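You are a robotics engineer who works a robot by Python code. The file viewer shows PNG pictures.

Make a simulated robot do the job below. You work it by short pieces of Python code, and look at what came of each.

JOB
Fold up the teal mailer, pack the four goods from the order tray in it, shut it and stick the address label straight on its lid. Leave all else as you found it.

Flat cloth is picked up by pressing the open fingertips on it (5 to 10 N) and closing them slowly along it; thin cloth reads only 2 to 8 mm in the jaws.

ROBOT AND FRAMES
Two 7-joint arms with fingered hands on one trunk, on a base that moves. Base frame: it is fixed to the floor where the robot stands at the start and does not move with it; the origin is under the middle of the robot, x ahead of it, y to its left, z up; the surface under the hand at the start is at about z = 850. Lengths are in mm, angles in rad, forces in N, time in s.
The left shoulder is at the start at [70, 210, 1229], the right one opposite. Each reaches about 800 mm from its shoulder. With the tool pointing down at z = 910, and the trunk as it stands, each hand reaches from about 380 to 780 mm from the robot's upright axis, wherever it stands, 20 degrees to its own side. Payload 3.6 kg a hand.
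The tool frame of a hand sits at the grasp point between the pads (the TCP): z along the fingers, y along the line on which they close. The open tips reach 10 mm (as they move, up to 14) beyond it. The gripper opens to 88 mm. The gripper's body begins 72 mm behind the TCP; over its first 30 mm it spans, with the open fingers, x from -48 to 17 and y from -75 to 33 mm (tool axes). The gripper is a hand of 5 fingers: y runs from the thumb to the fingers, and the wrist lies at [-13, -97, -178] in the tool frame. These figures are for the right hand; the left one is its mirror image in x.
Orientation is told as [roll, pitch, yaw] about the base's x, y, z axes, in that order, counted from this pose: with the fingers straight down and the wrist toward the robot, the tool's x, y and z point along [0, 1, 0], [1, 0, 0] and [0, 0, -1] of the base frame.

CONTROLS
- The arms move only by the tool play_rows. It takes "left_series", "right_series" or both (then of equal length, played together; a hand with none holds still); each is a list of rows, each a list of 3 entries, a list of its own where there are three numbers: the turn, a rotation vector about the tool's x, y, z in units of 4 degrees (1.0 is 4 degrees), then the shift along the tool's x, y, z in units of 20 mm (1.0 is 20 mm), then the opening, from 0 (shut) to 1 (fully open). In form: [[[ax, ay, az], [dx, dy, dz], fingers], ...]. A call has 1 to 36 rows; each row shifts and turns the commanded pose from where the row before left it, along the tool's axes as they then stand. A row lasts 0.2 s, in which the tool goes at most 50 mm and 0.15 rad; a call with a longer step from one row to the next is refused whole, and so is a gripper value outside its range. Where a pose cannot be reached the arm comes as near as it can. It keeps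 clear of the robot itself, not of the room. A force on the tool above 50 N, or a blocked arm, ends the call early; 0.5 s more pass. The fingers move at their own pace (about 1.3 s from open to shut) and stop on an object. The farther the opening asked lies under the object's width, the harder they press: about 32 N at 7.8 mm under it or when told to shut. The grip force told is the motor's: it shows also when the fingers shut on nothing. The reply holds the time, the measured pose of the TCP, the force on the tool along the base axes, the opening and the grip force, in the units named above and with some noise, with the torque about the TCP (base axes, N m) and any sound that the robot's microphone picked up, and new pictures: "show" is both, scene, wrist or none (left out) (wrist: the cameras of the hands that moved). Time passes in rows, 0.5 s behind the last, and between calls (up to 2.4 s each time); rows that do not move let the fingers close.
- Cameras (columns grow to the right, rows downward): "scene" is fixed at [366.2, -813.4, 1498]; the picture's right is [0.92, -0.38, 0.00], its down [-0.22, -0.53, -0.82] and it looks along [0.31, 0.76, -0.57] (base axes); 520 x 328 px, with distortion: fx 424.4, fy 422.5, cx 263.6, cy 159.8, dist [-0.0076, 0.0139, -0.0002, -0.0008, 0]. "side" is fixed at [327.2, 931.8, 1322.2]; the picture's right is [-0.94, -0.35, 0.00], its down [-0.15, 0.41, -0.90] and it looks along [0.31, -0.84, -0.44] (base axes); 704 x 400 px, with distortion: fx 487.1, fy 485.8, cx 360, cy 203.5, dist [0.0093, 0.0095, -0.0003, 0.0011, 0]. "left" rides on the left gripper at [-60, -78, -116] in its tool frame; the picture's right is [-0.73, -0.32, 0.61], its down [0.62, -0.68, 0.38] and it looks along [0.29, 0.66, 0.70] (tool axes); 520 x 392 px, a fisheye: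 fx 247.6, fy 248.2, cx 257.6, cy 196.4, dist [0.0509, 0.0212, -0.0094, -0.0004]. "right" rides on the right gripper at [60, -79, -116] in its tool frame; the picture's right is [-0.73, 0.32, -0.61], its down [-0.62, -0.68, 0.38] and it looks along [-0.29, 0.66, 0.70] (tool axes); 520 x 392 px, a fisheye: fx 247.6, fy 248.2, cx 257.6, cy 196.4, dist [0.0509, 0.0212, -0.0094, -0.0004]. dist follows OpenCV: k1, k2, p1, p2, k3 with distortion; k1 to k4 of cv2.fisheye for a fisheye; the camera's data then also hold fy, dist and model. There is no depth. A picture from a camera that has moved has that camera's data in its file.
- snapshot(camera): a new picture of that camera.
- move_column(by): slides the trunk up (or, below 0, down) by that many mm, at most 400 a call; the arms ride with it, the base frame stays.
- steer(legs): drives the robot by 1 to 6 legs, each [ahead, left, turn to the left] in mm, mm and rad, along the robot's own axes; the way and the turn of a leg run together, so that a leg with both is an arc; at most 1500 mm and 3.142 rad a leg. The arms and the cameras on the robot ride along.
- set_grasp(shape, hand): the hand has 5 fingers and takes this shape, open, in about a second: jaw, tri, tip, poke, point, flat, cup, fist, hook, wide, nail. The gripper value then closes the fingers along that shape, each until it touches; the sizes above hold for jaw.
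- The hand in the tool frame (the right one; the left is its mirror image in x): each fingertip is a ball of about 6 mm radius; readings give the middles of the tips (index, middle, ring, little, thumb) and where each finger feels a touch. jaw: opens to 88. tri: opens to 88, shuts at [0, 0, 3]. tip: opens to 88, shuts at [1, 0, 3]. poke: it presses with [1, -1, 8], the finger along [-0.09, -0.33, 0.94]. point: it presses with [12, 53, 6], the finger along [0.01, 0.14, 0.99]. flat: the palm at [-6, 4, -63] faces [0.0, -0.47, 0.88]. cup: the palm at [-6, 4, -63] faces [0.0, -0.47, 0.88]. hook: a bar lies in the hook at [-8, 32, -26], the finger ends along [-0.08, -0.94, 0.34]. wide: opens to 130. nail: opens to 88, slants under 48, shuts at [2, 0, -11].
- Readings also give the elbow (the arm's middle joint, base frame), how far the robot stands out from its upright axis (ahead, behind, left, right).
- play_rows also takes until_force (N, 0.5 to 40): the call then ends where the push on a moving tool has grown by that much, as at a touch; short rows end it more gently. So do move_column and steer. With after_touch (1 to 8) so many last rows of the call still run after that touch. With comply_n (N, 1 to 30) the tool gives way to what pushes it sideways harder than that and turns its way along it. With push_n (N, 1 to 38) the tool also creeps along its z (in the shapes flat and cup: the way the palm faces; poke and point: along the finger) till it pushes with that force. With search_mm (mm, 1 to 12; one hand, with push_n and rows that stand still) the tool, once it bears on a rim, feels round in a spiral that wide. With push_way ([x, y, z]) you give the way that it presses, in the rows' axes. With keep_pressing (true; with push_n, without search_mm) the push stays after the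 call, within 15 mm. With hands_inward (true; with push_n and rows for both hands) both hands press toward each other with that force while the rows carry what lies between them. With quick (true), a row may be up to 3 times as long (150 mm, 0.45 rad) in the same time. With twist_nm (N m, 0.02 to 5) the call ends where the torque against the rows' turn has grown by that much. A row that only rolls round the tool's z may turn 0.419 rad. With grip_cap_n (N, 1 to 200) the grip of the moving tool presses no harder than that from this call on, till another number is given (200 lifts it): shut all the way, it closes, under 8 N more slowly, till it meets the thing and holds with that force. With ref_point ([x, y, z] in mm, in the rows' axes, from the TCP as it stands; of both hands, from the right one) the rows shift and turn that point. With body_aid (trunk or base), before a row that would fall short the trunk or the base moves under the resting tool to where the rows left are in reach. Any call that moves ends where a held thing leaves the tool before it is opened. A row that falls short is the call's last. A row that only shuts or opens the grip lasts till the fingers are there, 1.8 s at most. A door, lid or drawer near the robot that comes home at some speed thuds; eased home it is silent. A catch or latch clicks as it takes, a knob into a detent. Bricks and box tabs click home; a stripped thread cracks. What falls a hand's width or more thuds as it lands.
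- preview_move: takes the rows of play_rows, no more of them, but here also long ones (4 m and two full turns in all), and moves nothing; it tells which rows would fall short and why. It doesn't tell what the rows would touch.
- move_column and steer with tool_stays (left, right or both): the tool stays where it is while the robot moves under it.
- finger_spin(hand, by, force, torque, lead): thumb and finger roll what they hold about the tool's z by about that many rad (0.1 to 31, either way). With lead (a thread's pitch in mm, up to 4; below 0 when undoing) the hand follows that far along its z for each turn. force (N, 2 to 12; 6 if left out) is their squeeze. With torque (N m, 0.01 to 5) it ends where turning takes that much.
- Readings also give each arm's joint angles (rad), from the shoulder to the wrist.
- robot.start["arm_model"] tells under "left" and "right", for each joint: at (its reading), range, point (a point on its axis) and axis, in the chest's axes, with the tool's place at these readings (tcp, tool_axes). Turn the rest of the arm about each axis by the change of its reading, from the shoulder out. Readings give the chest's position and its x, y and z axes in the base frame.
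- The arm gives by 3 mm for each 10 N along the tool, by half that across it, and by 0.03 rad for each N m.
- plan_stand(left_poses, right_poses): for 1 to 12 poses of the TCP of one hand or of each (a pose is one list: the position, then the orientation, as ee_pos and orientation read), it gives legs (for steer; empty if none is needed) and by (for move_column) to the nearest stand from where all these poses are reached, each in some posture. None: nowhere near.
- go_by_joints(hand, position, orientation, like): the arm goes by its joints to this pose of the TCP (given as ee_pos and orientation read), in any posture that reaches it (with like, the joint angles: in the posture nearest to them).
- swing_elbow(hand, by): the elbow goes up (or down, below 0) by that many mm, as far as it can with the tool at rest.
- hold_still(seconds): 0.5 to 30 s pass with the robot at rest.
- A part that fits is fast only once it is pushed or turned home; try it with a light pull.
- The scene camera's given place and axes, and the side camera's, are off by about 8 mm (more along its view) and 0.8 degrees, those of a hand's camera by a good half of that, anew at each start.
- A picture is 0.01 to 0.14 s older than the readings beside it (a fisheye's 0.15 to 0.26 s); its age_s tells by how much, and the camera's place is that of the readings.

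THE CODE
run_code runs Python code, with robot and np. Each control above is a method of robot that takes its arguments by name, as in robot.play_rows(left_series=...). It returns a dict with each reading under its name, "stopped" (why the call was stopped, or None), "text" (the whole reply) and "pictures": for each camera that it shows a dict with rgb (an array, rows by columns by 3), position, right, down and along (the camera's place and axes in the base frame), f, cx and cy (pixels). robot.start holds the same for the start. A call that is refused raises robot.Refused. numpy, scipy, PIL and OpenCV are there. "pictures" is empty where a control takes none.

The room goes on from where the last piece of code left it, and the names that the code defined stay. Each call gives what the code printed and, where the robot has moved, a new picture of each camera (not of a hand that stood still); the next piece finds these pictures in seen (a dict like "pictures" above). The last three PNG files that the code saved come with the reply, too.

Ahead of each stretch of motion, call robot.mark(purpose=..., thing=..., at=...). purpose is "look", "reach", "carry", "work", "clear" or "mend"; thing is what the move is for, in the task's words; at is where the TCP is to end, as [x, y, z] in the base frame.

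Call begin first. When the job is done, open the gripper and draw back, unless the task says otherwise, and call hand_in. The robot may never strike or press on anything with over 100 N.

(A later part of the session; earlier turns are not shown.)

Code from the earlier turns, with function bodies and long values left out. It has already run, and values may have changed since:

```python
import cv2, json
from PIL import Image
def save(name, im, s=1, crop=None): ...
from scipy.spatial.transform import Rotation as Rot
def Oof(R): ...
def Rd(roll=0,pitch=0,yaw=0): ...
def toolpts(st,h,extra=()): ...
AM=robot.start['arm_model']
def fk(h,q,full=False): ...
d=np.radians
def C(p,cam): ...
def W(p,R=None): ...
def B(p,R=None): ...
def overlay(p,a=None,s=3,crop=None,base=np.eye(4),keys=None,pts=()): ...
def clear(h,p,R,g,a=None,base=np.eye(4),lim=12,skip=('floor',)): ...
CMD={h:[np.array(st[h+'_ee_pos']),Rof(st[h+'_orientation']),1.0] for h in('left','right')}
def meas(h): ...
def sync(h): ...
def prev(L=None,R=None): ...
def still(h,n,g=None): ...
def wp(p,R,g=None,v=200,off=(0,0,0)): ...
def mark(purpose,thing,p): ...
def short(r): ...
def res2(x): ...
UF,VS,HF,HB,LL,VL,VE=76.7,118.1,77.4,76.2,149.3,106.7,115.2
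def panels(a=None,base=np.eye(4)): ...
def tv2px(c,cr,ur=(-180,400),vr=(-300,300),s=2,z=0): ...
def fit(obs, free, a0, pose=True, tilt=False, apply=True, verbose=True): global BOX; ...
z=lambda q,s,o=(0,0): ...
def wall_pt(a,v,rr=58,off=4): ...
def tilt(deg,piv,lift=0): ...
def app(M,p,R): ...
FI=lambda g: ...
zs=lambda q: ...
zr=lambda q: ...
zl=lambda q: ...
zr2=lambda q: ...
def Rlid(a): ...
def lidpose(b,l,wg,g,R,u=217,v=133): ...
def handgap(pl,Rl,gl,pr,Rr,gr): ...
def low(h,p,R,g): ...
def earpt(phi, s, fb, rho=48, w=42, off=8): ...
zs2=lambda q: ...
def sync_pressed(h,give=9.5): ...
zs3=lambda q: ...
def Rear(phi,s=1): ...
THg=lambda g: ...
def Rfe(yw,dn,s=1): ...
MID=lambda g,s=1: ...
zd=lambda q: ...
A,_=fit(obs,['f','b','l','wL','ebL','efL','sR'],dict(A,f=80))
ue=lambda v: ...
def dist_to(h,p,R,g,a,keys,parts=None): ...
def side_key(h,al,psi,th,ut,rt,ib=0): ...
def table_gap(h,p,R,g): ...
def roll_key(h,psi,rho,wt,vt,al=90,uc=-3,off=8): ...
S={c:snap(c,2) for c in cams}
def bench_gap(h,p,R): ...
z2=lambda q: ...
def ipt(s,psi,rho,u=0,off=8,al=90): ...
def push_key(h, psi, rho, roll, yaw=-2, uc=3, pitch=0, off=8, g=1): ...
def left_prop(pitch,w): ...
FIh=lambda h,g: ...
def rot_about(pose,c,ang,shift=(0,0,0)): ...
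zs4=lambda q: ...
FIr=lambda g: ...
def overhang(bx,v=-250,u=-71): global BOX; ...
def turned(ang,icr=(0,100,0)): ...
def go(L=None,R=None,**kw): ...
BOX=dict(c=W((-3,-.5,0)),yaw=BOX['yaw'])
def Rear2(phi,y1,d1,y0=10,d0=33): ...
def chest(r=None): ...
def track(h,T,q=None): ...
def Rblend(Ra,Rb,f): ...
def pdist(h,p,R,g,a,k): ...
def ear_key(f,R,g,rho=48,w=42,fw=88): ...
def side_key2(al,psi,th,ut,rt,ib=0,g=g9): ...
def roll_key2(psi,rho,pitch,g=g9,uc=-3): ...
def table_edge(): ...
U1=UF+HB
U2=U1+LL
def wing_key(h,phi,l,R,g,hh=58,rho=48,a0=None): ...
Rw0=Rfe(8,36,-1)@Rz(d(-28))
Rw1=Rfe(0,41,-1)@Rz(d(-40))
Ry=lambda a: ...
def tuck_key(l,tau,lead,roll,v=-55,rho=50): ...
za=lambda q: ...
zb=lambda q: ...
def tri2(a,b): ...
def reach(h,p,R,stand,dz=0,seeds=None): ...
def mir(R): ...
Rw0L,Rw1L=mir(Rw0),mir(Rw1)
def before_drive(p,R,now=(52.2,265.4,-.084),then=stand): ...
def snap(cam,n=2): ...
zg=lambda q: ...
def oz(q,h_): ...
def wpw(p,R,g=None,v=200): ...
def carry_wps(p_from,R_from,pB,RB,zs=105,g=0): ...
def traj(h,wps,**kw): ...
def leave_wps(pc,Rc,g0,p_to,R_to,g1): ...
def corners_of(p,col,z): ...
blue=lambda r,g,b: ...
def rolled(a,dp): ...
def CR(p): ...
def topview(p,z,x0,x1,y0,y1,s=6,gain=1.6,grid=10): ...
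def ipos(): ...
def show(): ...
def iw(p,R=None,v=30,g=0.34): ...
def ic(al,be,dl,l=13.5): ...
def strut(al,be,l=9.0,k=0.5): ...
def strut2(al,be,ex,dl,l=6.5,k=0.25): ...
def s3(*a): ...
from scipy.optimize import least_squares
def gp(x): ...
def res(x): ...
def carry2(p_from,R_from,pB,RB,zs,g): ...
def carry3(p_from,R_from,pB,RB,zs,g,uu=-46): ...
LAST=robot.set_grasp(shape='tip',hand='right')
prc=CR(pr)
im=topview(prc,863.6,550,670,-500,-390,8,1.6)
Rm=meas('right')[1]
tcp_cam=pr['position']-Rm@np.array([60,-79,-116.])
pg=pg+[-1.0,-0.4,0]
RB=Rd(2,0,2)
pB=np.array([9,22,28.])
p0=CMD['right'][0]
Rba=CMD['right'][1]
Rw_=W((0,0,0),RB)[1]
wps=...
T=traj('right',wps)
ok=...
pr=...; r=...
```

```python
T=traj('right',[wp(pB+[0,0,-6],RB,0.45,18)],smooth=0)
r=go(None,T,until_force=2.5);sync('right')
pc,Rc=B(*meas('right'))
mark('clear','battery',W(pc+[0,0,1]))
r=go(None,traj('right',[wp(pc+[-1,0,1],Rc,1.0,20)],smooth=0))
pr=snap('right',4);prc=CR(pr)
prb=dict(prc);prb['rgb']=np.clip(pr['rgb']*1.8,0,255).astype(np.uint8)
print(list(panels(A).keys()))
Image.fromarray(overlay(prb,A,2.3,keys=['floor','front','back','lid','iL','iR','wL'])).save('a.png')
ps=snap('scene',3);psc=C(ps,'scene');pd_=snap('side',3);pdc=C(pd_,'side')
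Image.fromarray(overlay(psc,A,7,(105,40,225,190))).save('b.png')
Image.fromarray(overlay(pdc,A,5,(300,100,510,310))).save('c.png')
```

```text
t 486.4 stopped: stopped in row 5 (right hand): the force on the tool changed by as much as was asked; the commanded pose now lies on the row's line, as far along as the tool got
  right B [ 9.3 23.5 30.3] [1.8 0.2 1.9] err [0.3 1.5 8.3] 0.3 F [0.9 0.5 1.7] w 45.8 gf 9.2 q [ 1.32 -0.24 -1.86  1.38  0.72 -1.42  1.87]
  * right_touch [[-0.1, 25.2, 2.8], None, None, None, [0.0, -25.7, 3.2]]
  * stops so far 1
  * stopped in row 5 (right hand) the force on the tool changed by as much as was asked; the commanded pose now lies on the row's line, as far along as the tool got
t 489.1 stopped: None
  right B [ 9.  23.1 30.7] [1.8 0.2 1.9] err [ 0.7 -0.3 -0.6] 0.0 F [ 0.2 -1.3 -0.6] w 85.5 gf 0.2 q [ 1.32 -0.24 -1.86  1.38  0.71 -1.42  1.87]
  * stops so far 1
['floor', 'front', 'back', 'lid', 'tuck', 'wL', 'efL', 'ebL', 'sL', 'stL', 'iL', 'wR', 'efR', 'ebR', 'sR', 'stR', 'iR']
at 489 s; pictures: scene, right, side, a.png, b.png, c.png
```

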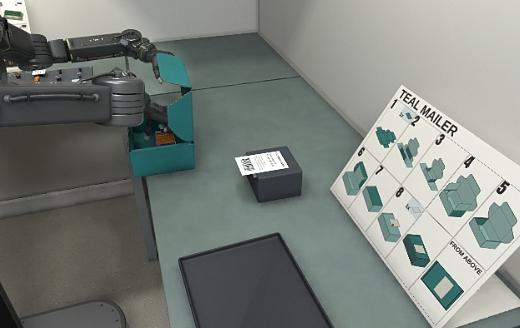

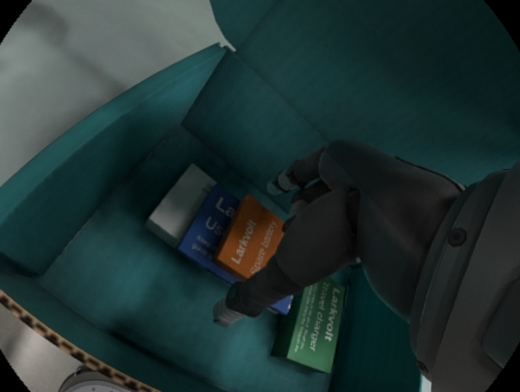

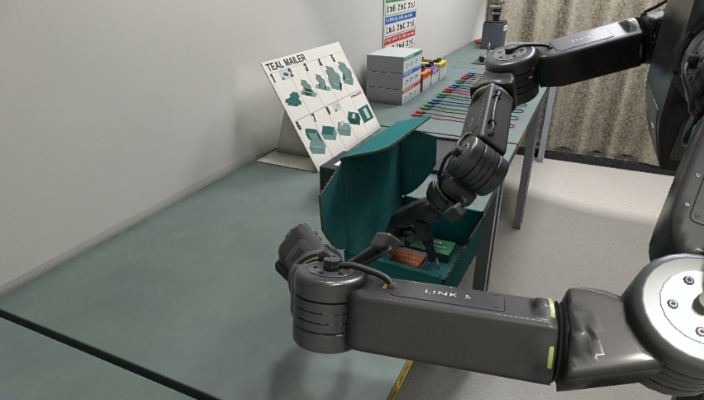

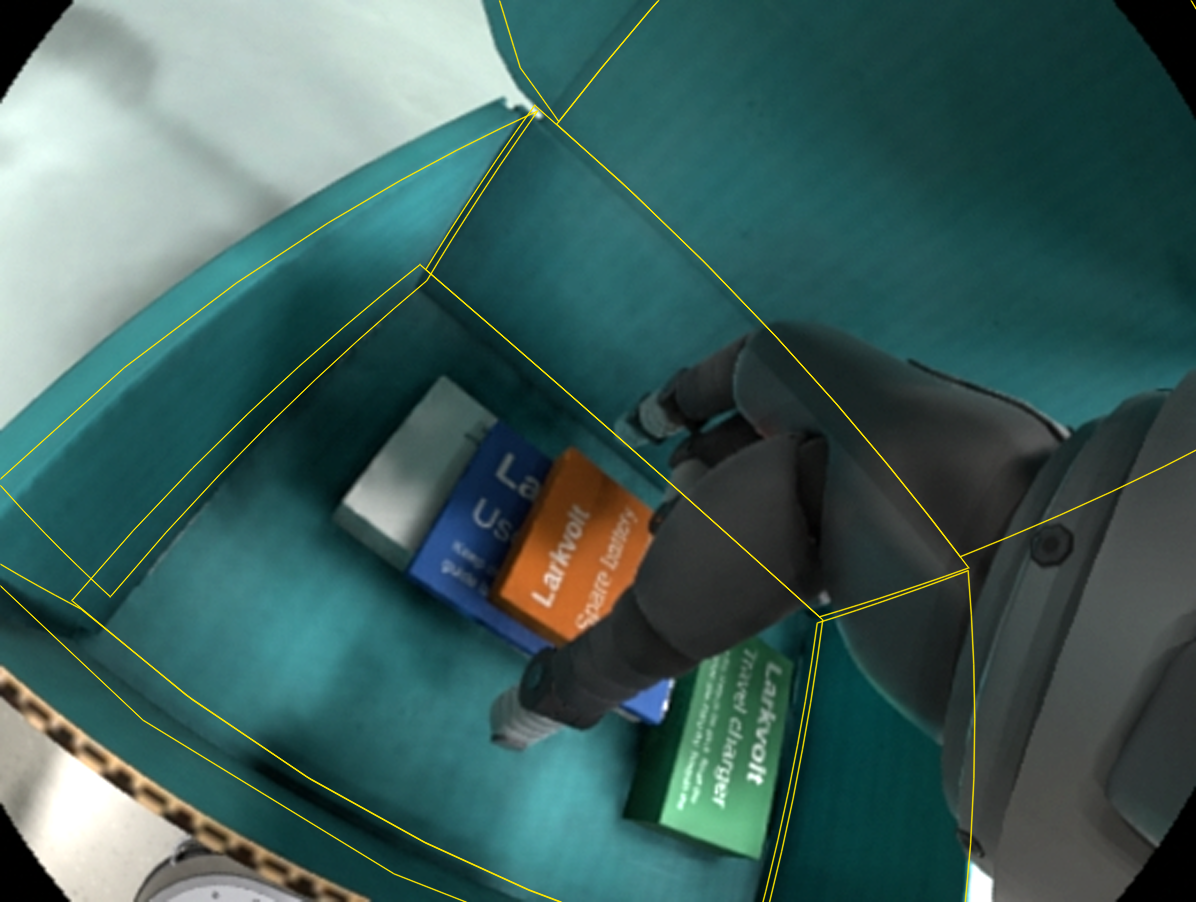

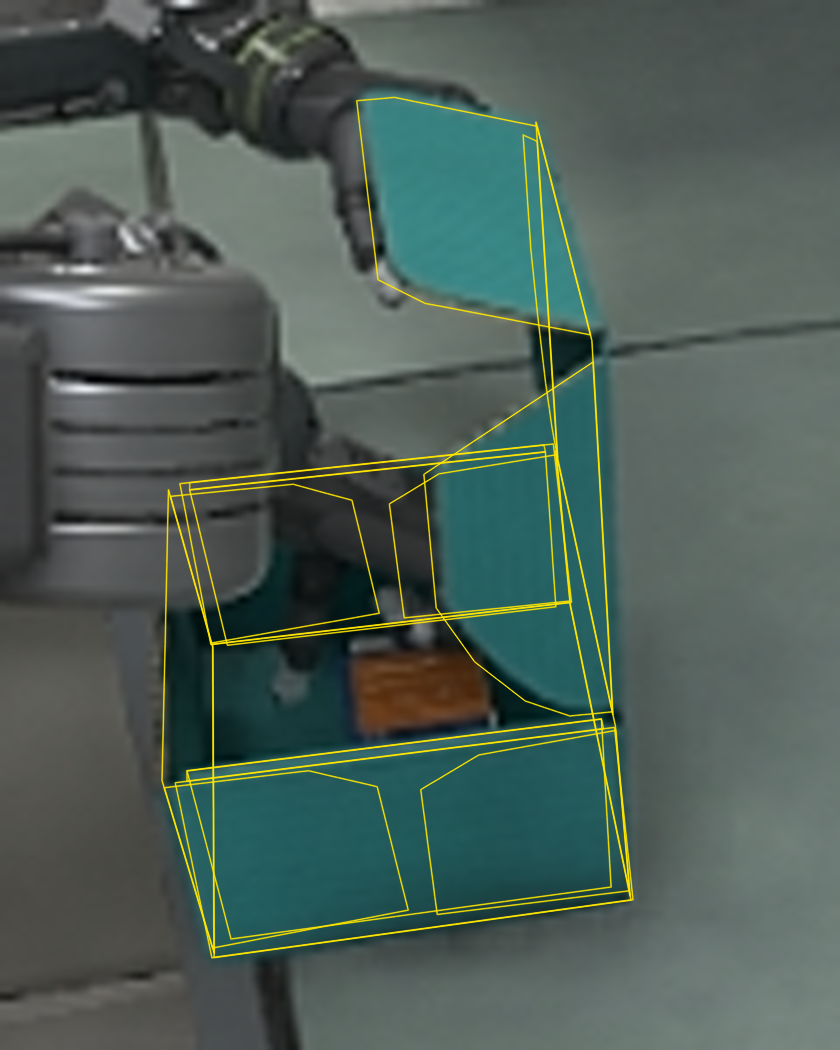

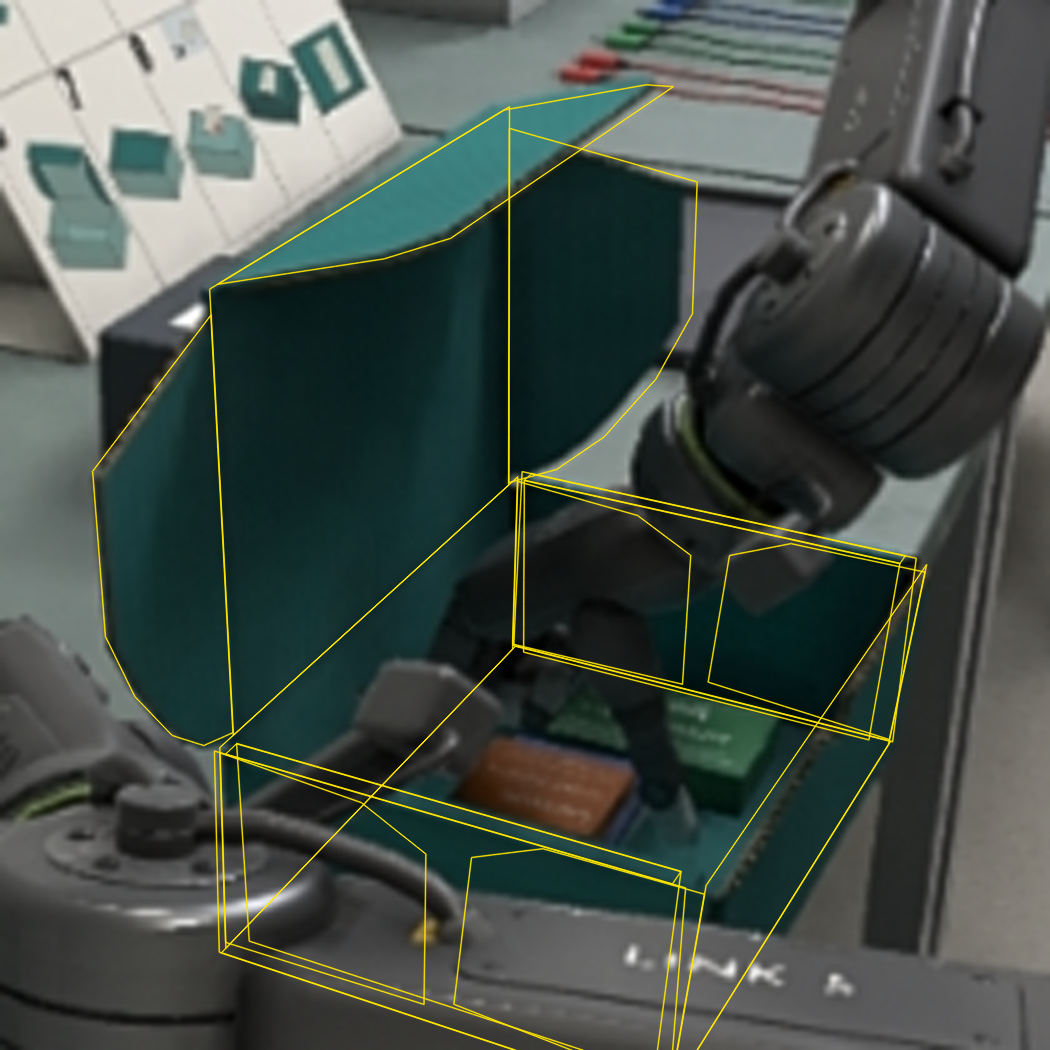

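```python
print(U1,U2,VL,HB,LL,UF,VS)
print(np.degrees(Oof(Rw0L)),np.degrees(Oof(Rw1L)),np.degrees(Oof(Rw0)),np.degrees(Oof(Rw1)))
print(B(*CMD['left'][:2]))
```

```text
152.9 302.20000000000005 106.7 76.2 149.3 76.7 118.1
[-50.55 -22.32  -9.36] [-41.39 -29.02 -28.83] [ 50.55 -22.32   9.36] [ 41.39 -29.02  28.83]
(array([ 47.62, 206.47, 126.9 ]), array([[ 0.38,  0.92,  0.1 ],
       [ 0.59, -0.16, -0.79],
       [-0.71,  0.36, -0.61]]))
at 489 s; pictures: none, as the robot has not moved
```

```python
A['f']=83
keys=[(-8,0),(8,5),(25,10),(45,10),(65,7),(82,4),(95,3)]
KL=[]
for phi,l in keys:
    R=Rblend(Rw0L,Rw1L,(phi+8)/103)
    p,R,a,off,lb,X=wing_key('left',phi,l,R,0.5)
    KL.append((p,R,a));print(phi,l,p.round(0),round(off,1),lb,X.round(0) if hasattr(X,'round') else X,clear('left',p,R,0.5,a,lim=12),bench_gap('left',p,R)[0],handgap(p,R,0.5,np.array([9,23,10.]),Rd(2,0,2),1.0))
pa=KL[0][0].copy();pa[1]=205
wpsL=[wp(pa+[-2,0,0],Rw0L,0.5,120),wp(KL[0][0]+[3,8,0],Rw0L,0.5,100)]+[wp(p,R,0.5,70) for p,R,a in KL]
TL=traj('left',wpsL);print(len(TL));print(short(prev(TL,None)))
for p,R,g in TL[:7]: print(B(p).round(0),clear('left',*B(p,R),0.5,A,lim=14),bench_gap('left',*B(p,R))[0])
print(track('left',TL)[-1])
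```

```text
-8 0 [ 70. 162. 121.] 8.0 index [ 94. 153. 134.] {'wL': ('index', -0.0)} 188 ('thumb', 'palm', 125)
8 5 [ 52. 166. 121.] 8.0 index [ 75. 155. 134.] {'wL': ('index', -0.0)} 186 ('thumb', 'cam', 121)
25 10 [ 34. 165. 118.] 8.0 index [ 56. 154. 131.] {'wL': ('index', 0.0)} 182 ('thumb', 'cam', 110)
45 10 [ 20. 159. 115.] 8.0 index [ 41. 146. 129.] {'wL': ('index', 0.0)} 180 ('thumb', 'cam', 99)
65 7 [ 12. 148. 115.] 8.0 index [ 32. 134. 130.] {'wL': ('index', -0.0)} 184 ('thumb', 'cam', 88)
82 4 [ 10. 137. 117.] 8.0 index [ 29. 121. 132.] {'wL': ('index', 0.0)} 189 ('thumb', 'cam', 79)
95 3 [  9. 127. 118.] 8.0 index [ 28. 110. 132.] {'wL': ('index', 0.0)} 194 ('thumb', 'cam', 73)
11
preview 11 0 every row is in reach
left fingertips at the last pose, as now bent (base frame): [[532.0, 326.0, 986.0], [542.0, 333.0, 978.0], [553.0, 341.0, 972.0], [564.0, 352.0, 972.0], [496.0, 359.0, 956.0]]
every row is in reach
[ 59. 205. 124.] {} 185
[ 69. 193. 122.] {'wL': ('index', 10.3)} 182
[ 72. 176. 121.] {'wL': ('index', 7.7)} 184
[ 68. 164. 121.] {'wL': ('index', 3.7)} 187
[ 56. 165. 121.] {'wL': ('index', -7.0)} 186
[ 43. 165. 119.] {'wL': ('middle', -2.5)} 184
[ 30. 163. 117.] {'wL': ('middle', 6.4)} 182
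(array([ 0.07,  0.95, -0.07,  1.56, -0.88,  1.14,  2.32]), np.float64(0.07472082146946833))
at 489 s; pictures: scene, side
```

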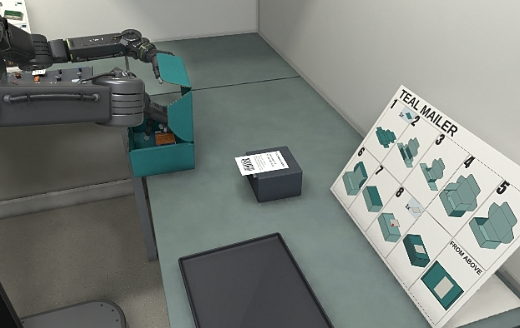

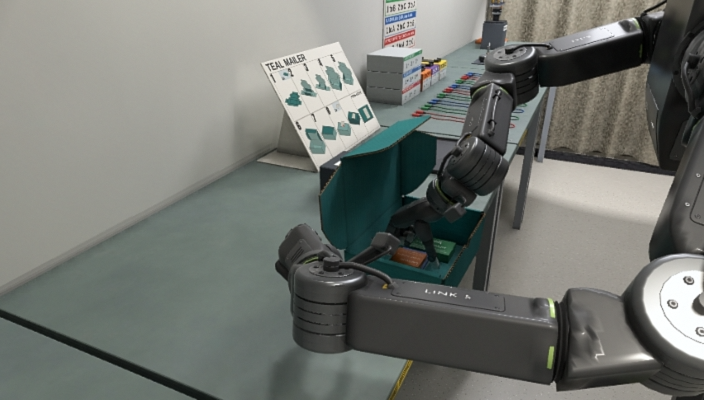

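```python
mark('work','mailer',W(KL[-1][0]))
RH=Rd(2,0,2)
TR=traj('right',[wp([7,23,13],RH,1.0,30)],smooth=0)
TL=traj('left',[wp(pa+[0,0,0],Rw0L,0.5,90),wp(KL[0][0]+[3,8,0],Rw0L,0.5,80),wp(KL[0][0]+[1,0,0],Rw0L,0.5,60)])
r=go(TL,TR)
r=go(None,still('right',6),push_n=19,keep_pressing=True);print(r['right_fingertips'],r.get('right_touch'))
pl=snap('left',2);save('a.png',pl['rgb'],2)
```

```text
t 490.8 stopped: None
  left B [ 70.4 164.2 122.9] [-50.2 -22.3  -9.6] err [-0.6  2.   1.6] 0.4 F [-0.3  0.1 -0.8] w 43.9 gf 0.1 q [ 0.21  0.95 -0.15  1.42 -0.91  0.99  2.56]
  right B [ 6.6 20.8 11.6] [2.1 0.1 1.9] err [-0.4 -2.2 -1.4] 0.2 F [-0.6 -0.6 -0.4] w 85.6 gf 0.0 q [ 1.26 -0.24 -1.87  1.36  0.66 -1.41  1.88]
  * stops so far 1
t 492.1 stopped: None
  right B [ 7.8 21.2  9.9] [ 1.9 -1.   1.9] err [ 0.8 -1.8 -3.1] 1.0 F [-0.  -1.3 19.4] w 87.1 gf 0.1 q [ 1.25 -0.25 -1.88  1.34  0.64 -1.41  1.88]
  * left_mean force [-0.16, -0.03, 0.09]
  * right_mean force [0.45, -1.0, 15.58]
  * right_still pressing with 19
  * right_touch [None, [-9.8, 25.9, -19.3], None, None, None]
  * stops so far 1
[[1.4, 48.1, 2.1], [-6.7, -2.8, -39.3], [-20.5, -5.5, -47.0], [-30.5, -7.5, -50.9], [0.0, -50.5, 1.0]] [None, [-9.8, 25.9, -19.3], None, None, None]
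at 492 s; pictures: scene, right, left, side, a.png
```

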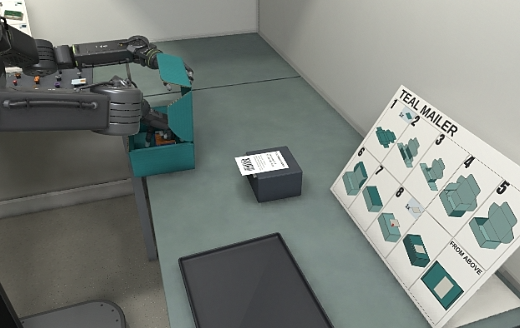

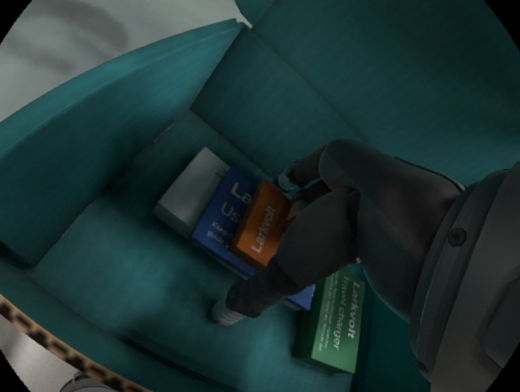

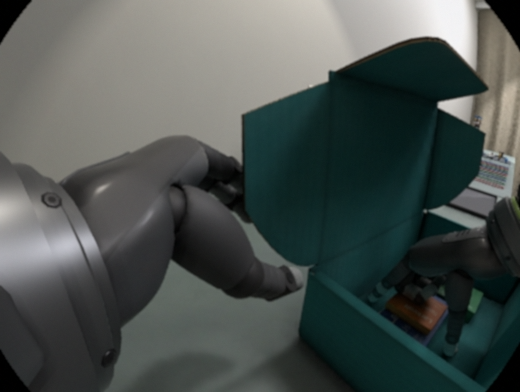

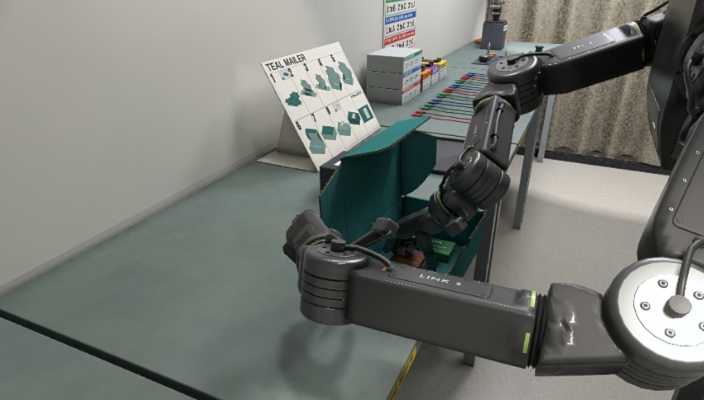

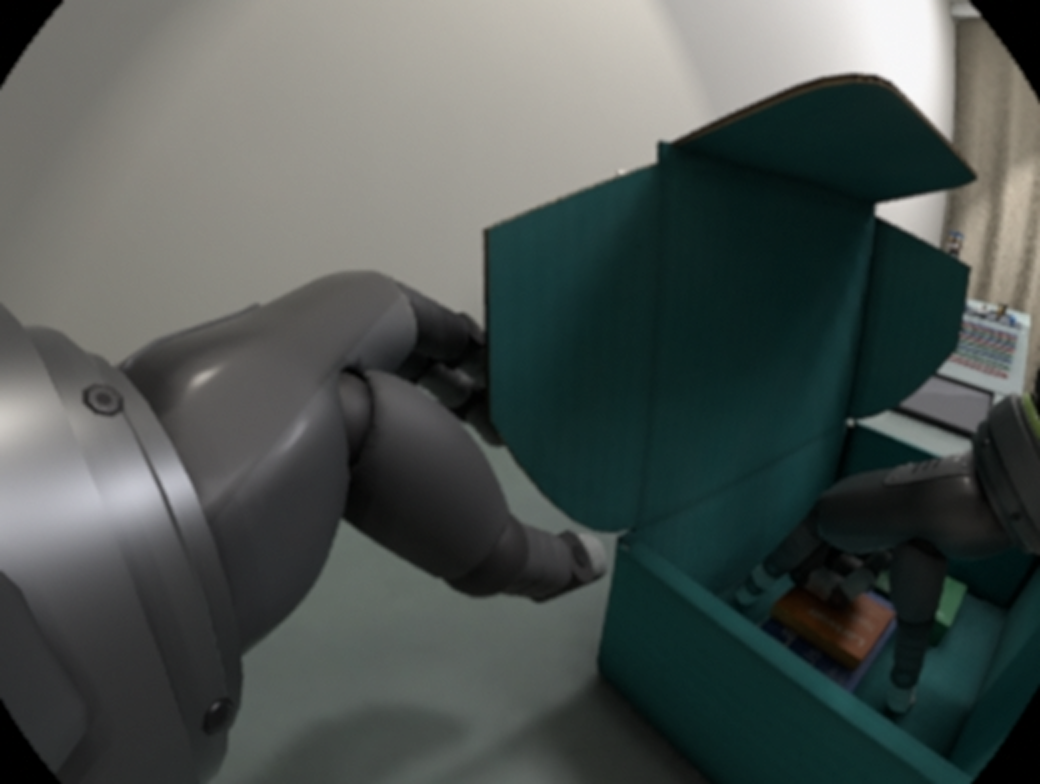

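```python
TL=traj('left',[wp(p,R,0.5,60) for p,R,a in KL[1:]]);print(len(TL))
r=go(TL,None);print(r.get('left_touch'),r.get('right_touch'),r['right_force'],r.get('right_still pressing with'))
pl=snap('left',2);plc=C(pl,'left');a_={**A,'wL':95,'l':3}
Image.fromarray(overlay(plc,a_,2,keys=['lid','wL','wR','tuck','sL','front'])).save('a.png')
ps=snap('scene',3);psc=C(ps,'scene');pd_=snap('side',3);pdc=C(pd_,'side')
Image.fromarray(overlay(psc,a_,7,(105,40,225,190),keys=['lid','wL','wR','tuck','sR','front'])).save('b.png')
Image.fromarray(overlay(pdc,a_,5,(300,100,510,310),keys=['lid','wL','wR','tuck','sR','front'])).save('c.png')
```

```text
9
t 494.5 stopped: None
  left B [  7.4 127.5 119.9] [-41.5 -29.1 -28.8] err [-2.1  0.9  2.2] 0.1 F [1.1 2.1 0. ] w 42.9 gf 0.0 q [ 0.06  0.96 -0.07  1.56 -0.87  1.13  2.32]
  * left_touch [[-8.8, 27.9, 9.7], None, None, None, None]
  * right_still pressing with 19
  * right_touch [None, [-10.2, 25.7, -19.1], None, None, None]
  * stops so far 1
[[-8.8, 27.9, 9.7], None, None, None, None] [None, [-10.2, 25.7, -19.1], None, None, None] [-1.6, -2.4, 17.6] 19
at 495 s; pictures: scene, left, side, a.png, b.png, c.png
```

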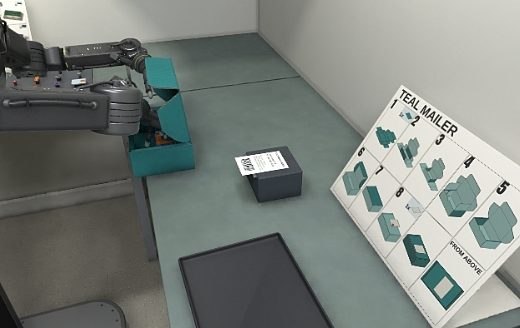

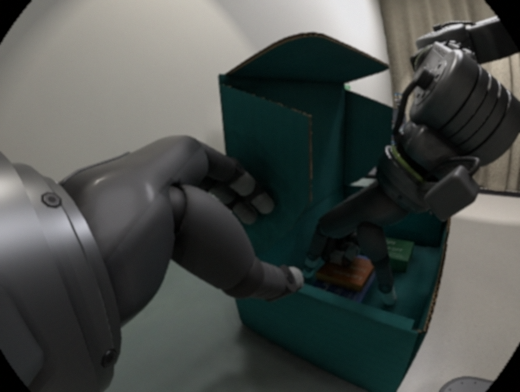

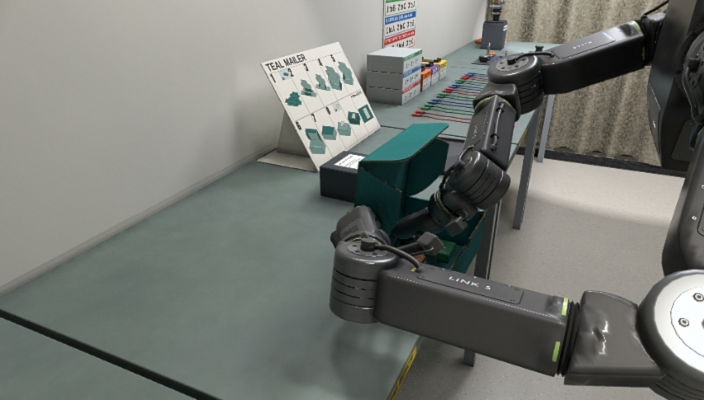

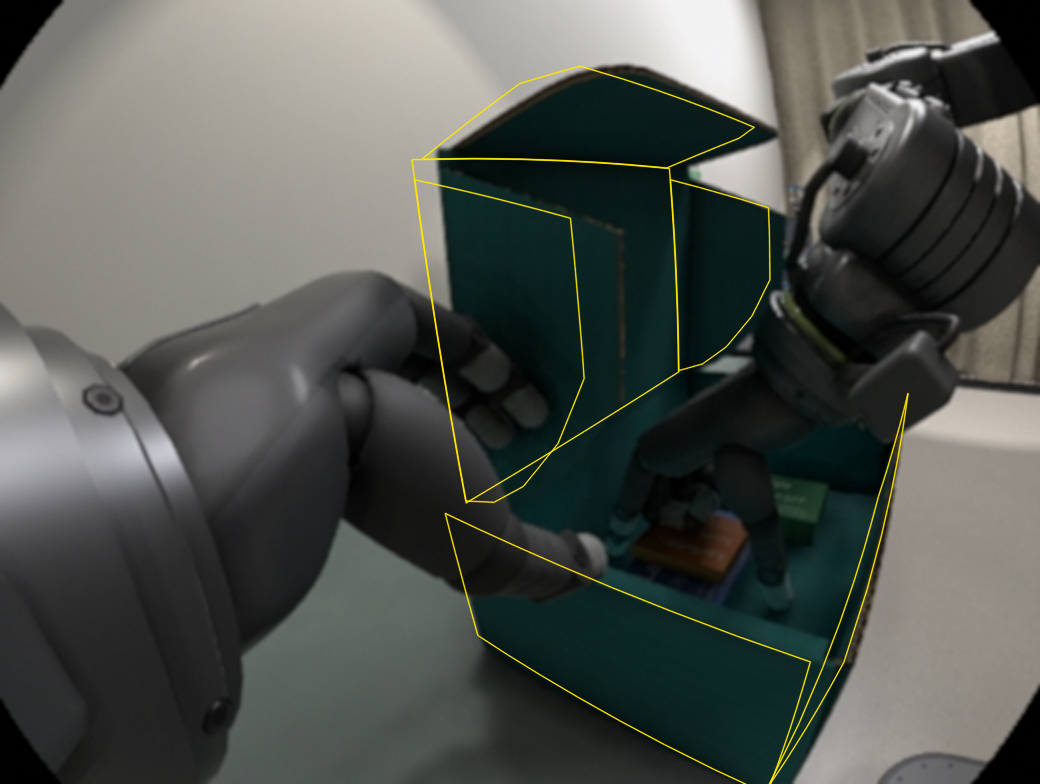

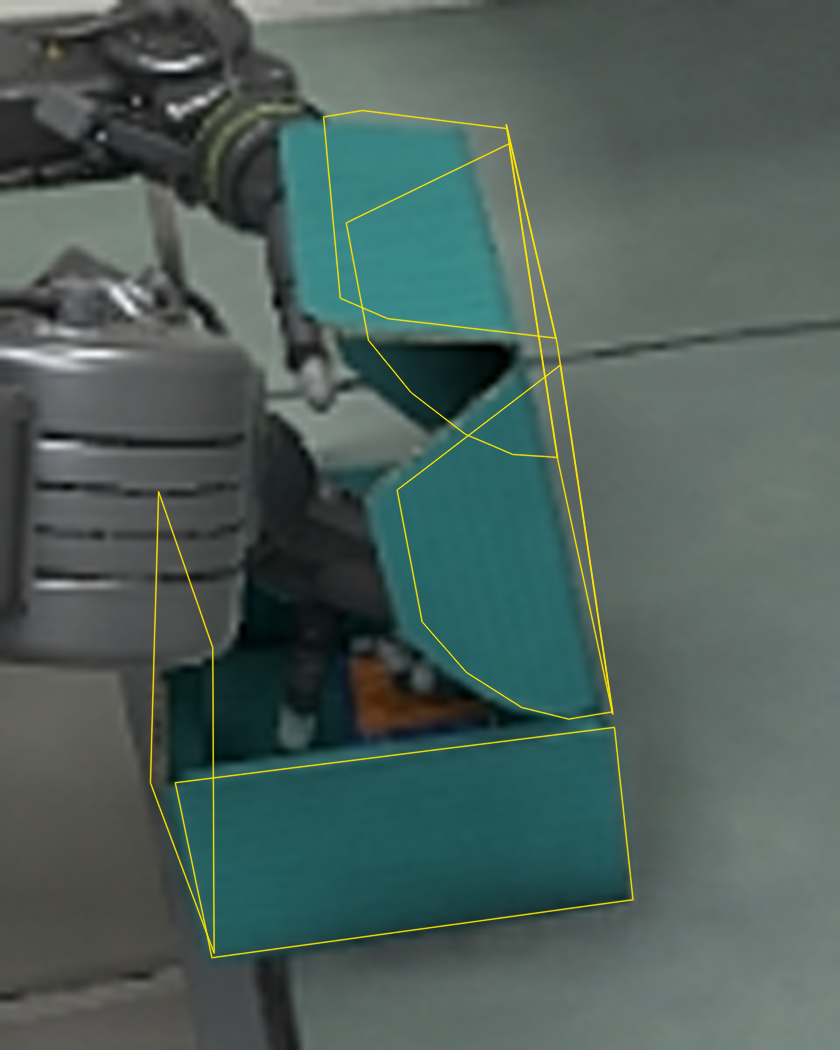

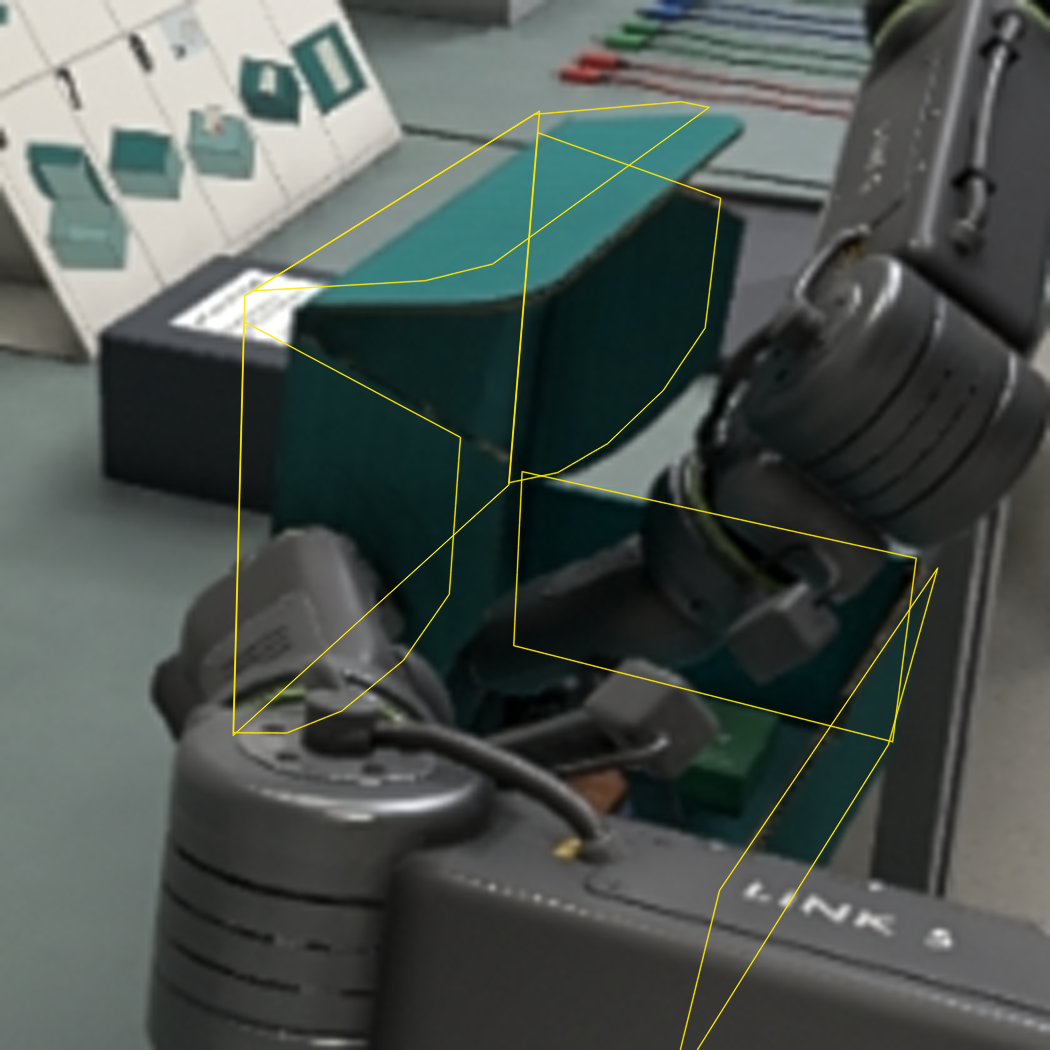

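```python
print(THg(0.6) if callable(THg) else THg)
print(np.array(AM['right']['range']),np.array(AM['left']['range']))
```

```text
[  0.  -32.8   1.5]
[[-1.15  2.97]
 [-0.4   2.57]
 [-2.57  2.57]
 [ 0.03  2.51]
 [-2.86  2.86]
 [-1.41  1.41]
 [-3.    3.  ]] [[-1.15  2.97]
 [-0.4   2.57]
 [-2.57  2.57]
 [ 0.03  2.51]
 [-2.86  2.86]
 [-1.41  1.41]
 [-3.    3.  ]]
at 495 s; pictures: none, as the robot has not moved
```

```python
def cup_key(h,l,psi,dh,g=0.62,hh=105,rt=36,phi=94,gap=0,a0=None):
    s=1 if h=='left' else -1;a={**(a0 or A),'l':l,'wL':phi,'wR':phi};M=panels(a)['lid'][0]
    tT=np.array([0,-7-43*g,2.]);tI=FIh(h,g);Ls=np.linalg.norm(tI-tT)
    Tl=np.array([U1+hh,s*(VL+9.2+gap-rt*np.sin(d(phi-90))),rt]);dr=-8.3-gap-rt
    dv=np.sqrt(max(Ls**2-dr**2-dh**2,1));Il=Tl+[dh,-s*dv,dr]
    y=(Il-Tl)/Ls;n=np.array([0,-s*abs(dr),dv]);n/=np.linalg.norm(n)
    e=np.cross(y,n);e*=-np.sign(e[0]);zz=np.cos(d(psi))*e+np.sin(d(psi))*n
    yt=(tI-tT)/Ls;zt=np.array([0,0,1.])-yt*yt[2];zt/=np.linalg.norm(zt)
    Rl=np.stack([np.cross(y,zz),y,zz],1)@np.stack([np.cross(yt,zt),yt,zt],1).T
    R=M[:3,:3]@Rl;p=M[:3,:3]@Tl+M[:3,3]-R@tT
    return p,R,a
BOX0=dict(BOX);BOX=dict(c=W((42,0,0)),yaw=BOX0['yaw']+d(2))
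def best_q(h,p,R,seeds,dz=0):
    c,Rc_=chest();c=c+[0,0,dz];pw,Rw=W(p,R);pp,RR=Rc_.T@(pw-c),Rc_.T@Rw;lo,hi=np.array(AM[h]['range']).T;out=[]
    for s_ in seeds:
        def f(q):
            T_,RT=fk(h,q);m=np.minimum(q-lo,hi-q);return np.r_[(T_-pp),200*Rot.from_matrix(RR@RT.T).as_rotvec(),3*np.maximum(0,.4-m)]
        o=least_squares(f,np.clip(s_,lo+.01,hi-.01),bounds=(lo,hi),max_nfev=30);e=np.linalg.norm(o.fun[:6])
        out.append((round(float(np.minimum(o.x-lo,hi-o.x).min() if e<1.5 else -e/100),2),o.x.round(1)))
    return max(out,key=lambda t:t[0])
qL=np.array(LAST['left_joint angles']);qR=np.array(LAST['right_joint angles'])
A.update(b=89,f=84)
for l in (0,30,60):
  for psi,dh in ((10,0),(10,20),(30,0),(30,20),(30,35),(50,10),(50,30),(20,-15),(45,-15)):
    out=[]
    for h,q in (('left',qL),('right',qR)):
        p,R,a=cup_key(h,l,psi,dh)
        c=clear(h,p,R,0.62,a,lim=6);out.append((best_q(h,p,R,[q]),))
    print(l,psi,dh,np.degrees(Oof(R)).round(0),p.round(0),c,out)
BOX=dict(BOX0)
```

```text
0 10 0 [11.  1. 44.] [ 68. -90. 183.] {'lid': ('index', 0.3), 'tuck': ('thumb', 4.7), 'wR': ('thumb', 1.1)} [((0.2, array([ 1.3,  1. , -1.3,  1.5, -1.3,  1.1,  2.8])),), ((0.4, array([ 1.4,  0.3, -1.4,  1.5,  1.3, -1. ,  0.5])),)]
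0 10 20 [ 12. -16.  41.] [ 68. -93. 193.] {'lid': ('index', 0.3), 'tuck': ('index', 3.0), 'wR': ('thumb', 1.3)} [((0.29, array([ 0.8,  1. , -0.7,  1.6, -1.4,  1. ,  2.7])),), ((0.61, array([ 1.3,  0.5, -1.4,  1.8,  0.9, -0.8,  0.8])),)]
0 30 0 [31.  2. 45.] [ 69. -90. 182.] {'lid': ('index', 0.3), 'wR': ('thumb', 1.3)} [((0.26, array([ 1.6,  0.9, -1.8,  1.2, -0.7,  1.2,  2.6])),), ((0.52, array([ 1.4,  0.4, -1.4,  1.4,  1.7, -0.9,  0.3])),)]
0 30 20 [ 32. -15.  42.] [ 69. -93. 192.] {'lid': ('index', 0.3), 'wR': ('thumb', 1.3)} [((0.27, array([ 1.1,  1. , -1.1,  1.3, -0.9,  1.1,  2.5])),), ((0.92, array([ 1.4,  0.5, -1.6,  1.6,  1.7, -0.5,  0.4])),)]
0 30 35 [ 33. -29.  34.] [ 68. -98. 200.] {'lid': ('index', 0.3), 'tuck': ('index', 2.6), 'wR': ('thumb', 1.3)} [((0.39, array([ 0.7,  1. , -0.5,  1.4, -0.9,  1. ,  2.5])),), ((0.74, array([ 1.3,  0.6, -1.6,  1.8,  0.8, -0.2,  1.1])),)]
0 50 10 [51. -5. 45.] [ 69. -91. 186.] {'lid': ('index', 0.3), 'wR': ('thumb', 1.3)} [((0.0, array([ 1.6,  0.7, -2.2,  0.9, -0. ,  1.4,  2.3])),), ((0.4, array([ 1.4,  0.4, -1.6,  1.3,  2.5, -0.7, -0.2])),)]
0 50 30 [ 52. -23.  38.] [ 69. -96. 196.] {'lid': ('index', 0.3), 'wR': ('thumb', 1.4)} [((0.08, array([ 1.1,  0.9, -1.2,  1. , -0.4,  1.3,  2.3])),), ((0.69, array([ 1.5,  0.5, -1.9,  1.5,  0.2,  0.4,  2. ])),)]
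0 20 -15 [20. 15. 43.] [ 68. -91. 175.] {'lid': ('index', 0.3), 'tuck': ('thumb', 2.4), 'wR': ('thumb', -0.1)} [((0.17, array([ 1.6,  0.9, -1.7,  1.3, -1.1,  1.2,  2.8])),), ((0.26, array([ 1.5,  0.2, -1.5,  1.3,  1.6, -1.2,  0.4])),)]
0 45 -15 [45. 16. 44.] [ 68. -92. 174.] {'lid': ('index', 0.3), 'wR': ('thumb', 1.3)} [((0.0, array([ 1.7,  0.7, -2.2,  0.8, -0.3,  1.4,  2.6])),), ((0.4, array([ 1.5,  0.3, -1.6,  1.1,  2.2, -1. ,  0.3])),)]
30 10 0 [-11. -20.  48.] [ 16. -90. 164.] {'lid': ('index', 0.3), 'tuck': ('thumb', 4.7), 'wR': ('thumb', 1.1)} [((0.28, array([ 0.2,  1. , -0.2,  2.1, -1.8,  0.9,  2.7])),), ((0.34, array([ 1.4,  0.4, -1.6,  2. ,  0.4, -1.1,  1. ])),)]
30 10 20 [-12. -37.  53.] [ 11. -93. 172.] {'lid': ('index', 0.3), 'tuck': ('index', 3.0), 'wR': ('thumb', 1.3)} [((0.49, array([-0. ,  1. ,  0. ,  2. , -1.4,  0.6,  2.2])),), ((0.38, array([ 1.5,  0.5, -1.9,  2.1, -0.1, -0.9,  1.5])),)]
30 30 0 [  9. -19.  48.] [ 17. -90. 163.] {'lid': ('index', 0.3), 'wR': ('thumb', 1.3)} [((0.4, array([ 0.4,  1.1, -0.4,  1.8, -1.4,  1. ,  2.6])),), ((0.57, array([ 1.4,  0.5, -1.6,  1.9,  0.7, -0.7,  1. ])),)]
30 30 20 [  8. -36.  52.] [ 12. -93. 172.] {'lid': ('index', 0.3), 'wR': ('thumb', 1.3)} [((0.4, array([ 0.2,  0.9, -0.1,  1.8, -1.1,  1. ,  2.2])),), ((0.5, array([ 1.3,  0.6, -1.7,  2. ,  0.1, -0.4,  1.4])),)]
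30 30 35 [  6. -51.  52.] [  8. -98. 178.] {'lid': ('index', 0.3), 'tuck': ('index', 2.6), 'wR': ('thumb', 1.3)} [((0.43, array([ 0.1,  0.8,  0.1,  1.7, -0.9,  1. ,  1.9])),), ((0.48, array([ 1.2,  0.7, -1.7,  2. , -0.8, -0.5,  2. ])),)]
30 50 10 [ 28. -25.  51.] [ 15. -91. 167.] {'lid': ('index', 0.3), 'wR': ('thumb', 1.3)} [((0.27, array([ 0.8,  1.1, -0.8,  1.5, -0.8,  1.1,  2.2])),), ((0.73, array([ 1.4,  0.6, -1.7,  1.8,  1.7, -0.2,  0.2])),)]
30 50 30 [ 26. -44.  53.] [ 10. -96. 175.] {'lid': ('index', 0.3), 'wR': ('thumb', 1.4)} [((0.23, array([ 0.5,  1. , -0.6,  1.4, -0.5,  1.2,  1.9])),), ((0.7, array([ 1.1,  0.7, -1.5,  1.8, -0.2,  0.1,  1.7])),)]
30 20 -15 [-0. -8. 42.] [ 20. -91. 157.] {'lid': ('index', 0.3), 'tuck': ('thumb', 2.4), 'wR': ('thumb', -0.1)} [((0.08, array([ 0.5,  1.1, -0.4,  1.9, -1.8,  1.1,  2.9])),), ((0.4, array([ 1.5,  0.4, -1.6,  1.9,  0.8, -1. ,  1. ])),)]
30 45 -15 [24. -6. 42.] [ 21. -92. 156.] {'lid': ('index', 0.3), 'wR': ('thumb', 1.3)} [((0.31, array([ 1.1,  1.2, -1.2,  1.6, -1.1,  1. ,  2.7])),), ((0.71, array([ 1.4,  0.5, -1.5,  1.8,  1.3, -0.7,  0.7])),)]
60 10 0 [-39. -38.  62.] [-19. -90. 121.] {'lid': ('index', 0.3), 'tuck': ('thumb', 4.7), 'wR': ('thumb', 1.1)} [((0.36, array([-0.4,  1. ,  0. ,  2.1, -1.3,  0.2,  1.7])),), ((0.25, array([ 0.9,  0.4, -1.6,  2.1, -0.6, -1.2,  0.9])),)]
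60 10 20 [-50. -50.  79.] [-28. -93. 126.] {'lid': ('index', 0.3), 'tuck': ('index', 3.0), 'wR': ('thumb', 1.3)} [((0.56, array([-0.3,  0.6,  0.2,  2. , -0.8,  0.7,  1. ])),), ((0.29, array([ 1.1,  0.5, -1.9,  2. , -1. , -1.1,  1.4])),)]
60 30 0 [-18. -36.  61.] [-18. -90. 121.] {'lid': ('index', 0.3), 'wR': ('thumb', 1.3)} [((0.51, array([-0.2,  1. ,  0. ,  2. , -1.2,  0.6,  1.8])),), ((0.39, array([ 1.5,  0.4, -2.1,  2.1, -0.4, -1. ,  1.7])),)]
60 30 20 [-29. -49.  78.] [-27. -93. 126.] {'lid': ('index', 0.3), 'wR': ('thumb', 1.3)} [((0.4, array([-0.2,  0.7,  0.2,  1.8, -1. ,  1. ,  1.4])),), ((0.4, array([ 1.4,  0.5, -2.2,  2.1, -0.9, -0.9,  1.9])),)]
60 30 35 [-46. -60.  97.] [-34. -98. 129.] {'lid': ('index', 0.3), 'tuck': ('index', 2.6), 'wR': ('thumb', 1.3)} [((0.36, array([-0.1,  0.9, -0.1,  1.6, -0.3,  1.1,  0.8])),), ((0.4, array([ 1.3,  0.5, -2.2,  1.9, -1.4, -1. ,  2.1])),)]
60 50 10 [ -3. -41.  68.] [-22. -91. 123.] {'lid': ('index', 0.3), 'wR': ('thumb', 1.3)} [((0.4, array([ 0.1,  1. , -0.2,  1.7, -0.8,  1. ,  1.7])),), ((0.49, array([ 1.5,  0.6, -2.1,  2. , -0.9, -0.4,  2.2])),)]
60 50 30 [-18. -55.  88.] [-30. -96. 128.] {'lid': ('index', 0.3), 'wR': ('thumb', 1.4)} [((0.22, array([ 0.2,  1.1, -0.4,  1.5, -0.4,  1.2,  1.2])),), ((0.33, array([ 1.4,  0.6, -2.2,  1.9, -1.6, -0.7,  2.7])),)]
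60 20 -15 [-23. -29.  49.] [-12. -91. 117.] {'lid': ('index', 0.3), 'tuck': ('thumb', 2.4), 'wR': ('thumb', -0.1)} [((0.33, array([-0.2,  0.9,  0. ,  2.2, -2.1,  0.5,  2.6])),), ((0.11, array([ 1.4,  0.3, -2. ,  2.1, -0.1, -1.3,  1.4])),)]
60 45 -15 [  2. -27.  48.] [-11. -92. 117.] {'lid': ('index', 0.3), 'wR': ('thumb', 1.3)} [((0.59, array([ 0.1,  1.2, -0.3,  1.9, -1.2,  0.6,  2.3])),), ((0.45, array([ 1.4,  0.5, -1.8,  2.1,  0.1, -0.7,  1.5])),)]
at 495 s; pictures: none, as the robot has not moved
```

```python
sync_pressed('right',6)
pr0,Rr0=B(*CMD['right'][:2]);pl0,Rl0=B(*CMD['left'][:2])
pW,RW,_=cup_key('left',0,25,22)
pWait=pW+[42+8,62,-4]
TL=traj('left',[wp(pl0+[4,32,2],Rl0,0.5,70),wp(pl0+[25,62,25],Rblend(Rl0,RW,.35),0.62,90),wp(pWait,RW,0.62,70)])
RH=Rd(1,0,2)
TR=still('right',2)+traj('right',[wp([8,21,18],RH,1.0,40),wp([9,-10,18],RH,1.0,80),wp([16,-12,17],RH,1.0,40),wp([59,-12,17],RH,1.0,40)])
print(len(TL),len(TR))
for i,(p,R,g) in enumerate(TL):
    sh=max(0,B(TR[min(i,len(TR)-1)][0])[0]-17);pb,Rb=B(p,R)
    print(pb.round(0),round(sh),clear('left',pb-[sh,0,0],Rb,g,{**A,'wL':68},lim=12),bench_gap('left',pb,Rb)[0])
print(clear('right',np.array([17,-12,17.]),RH,1.0,{**A,'wL':68},lim=12))
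print(short(prev(TL,TR)))
```

```text
13 13
[ 10. 134. 118.] 0 {'wL': ('middle', -6.8)} 192
[ 12. 147. 119.] 0 {'wL': ('index', -4.1)} 189
[ 16. 161. 122.] 0 {'wL': ('index', 9.3)} 191
[ 24. 173. 131.] 0 {} 205
[ 33. 184. 140.] 0 {} 222
[ 43. 185. 148.] 0 {} 235
[ 55. 180. 154.] 0 {} 247
[ 66. 176. 161.] 6 {} 260
[ 78. 171. 167.] 14 {} 272
[ 90. 167. 173.] 22 {} 284
[101. 162. 180.] 30 {} 297
[112. 158. 186.] 38 {} 309
[118. 155. 189.] 42 {} 316
{'back': ('ring', -0.3)}
preview 13 13 every row is in reach
left fingertips at the last pose, as now bent (base frame): [[639.0, 337.0, 1051.0], [652.0, 342.0, 1045.0], [663.0, 351.0, 1042.0], [676.0, 361.0, 1045.0], [609.0, 379.0, 1033.0]]
right fingertips at the last pose, as now bent (base frame): [[596.0, 199.0, 865.0], [544.0, 194.0, 907.0], [540.0, 181.0, 914.0], [538.0, 172.0, 919.0], [496.0, 207.0, 867.0]]
every row is in reach
at 495 s; pictures: scene, side
```

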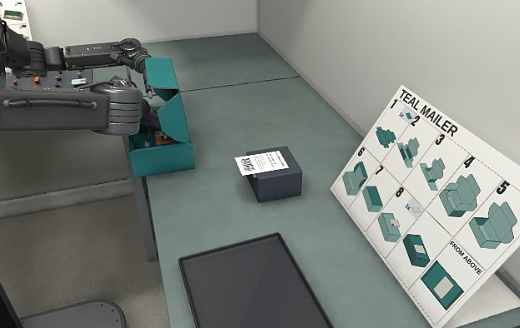

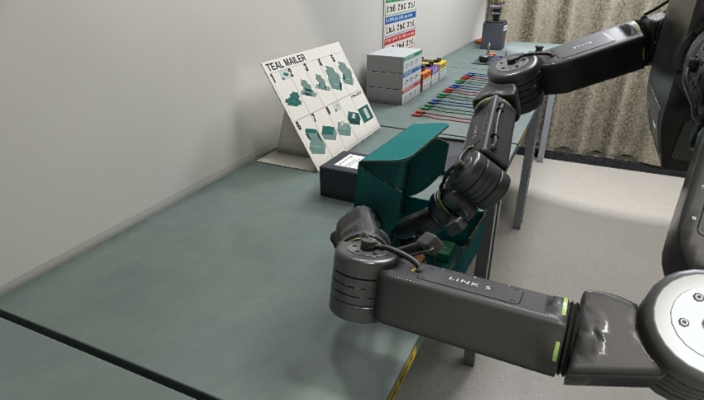

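```python
mark('work','mailer',TR[-1][0])
r=go(TL,TR);print(r.get('right_touch'))
BOX=dict(c=W((41,0,0)),yaw=BOX0['yaw']+d(2))
A.update(wL=70,wR=62,l=0)
def look(keys=None,a_=None,cams=('left','scene','side')):
    global S
    a_=a_ or A;keys=keys or ['lid','wL','wR','tuck','sL','sR','front']
    for cam,nm in zip(cams,'abc'):
        S[cam]=snap(cam,3);p=CR(S[cam]) if cam=='right' else C(S[cam],cam)
        if cam in('left','right'):
            p=dict(p);p['rgb']=np.clip(p['rgb']*1.5,0,255).astype(np.uint8);im=overlay(p,a_,2,keys=keys)
        elif cam=='scene': im=overlay(p,a_,7,(110,40,240,190),keys=keys)
        else: im=overlay(p,a_,5,(280,95,490,305),keys=keys)
        Image.fromarray(im).save(nm+'.png')
look()
```

```text
t 498.2 stopped: None
  left B [118.3 156.3 190.7] [-27.  -16.9 -41.1] err [-0.1  1.   1.4] 0.2 F [ 0.2 -0.3 -0.2] w 55.3 gf 0.0 q [ 1.02  0.98 -0.84  1.15 -0.96  1.3   2.38]
  right B [ 58.5 -10.9  14.6] [1.2 1.1 2.5] err [-0.5  1.1 -2.4] 1.2 F [-1.5  0.2 -1.1] w 86.7 gf 0.0 q [ 1.2  -0.11 -1.73  1.32  0.59 -1.37  1.67]
  * right_touch [[2.0, 55.1, 5.2], None, None, None, None]
  * stops so far 1
[[2.0, 55.1, 5.2], None, None, None, None]
at 498 s; pictures: scene, right, left, side, a.png, b.png, c.png
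```

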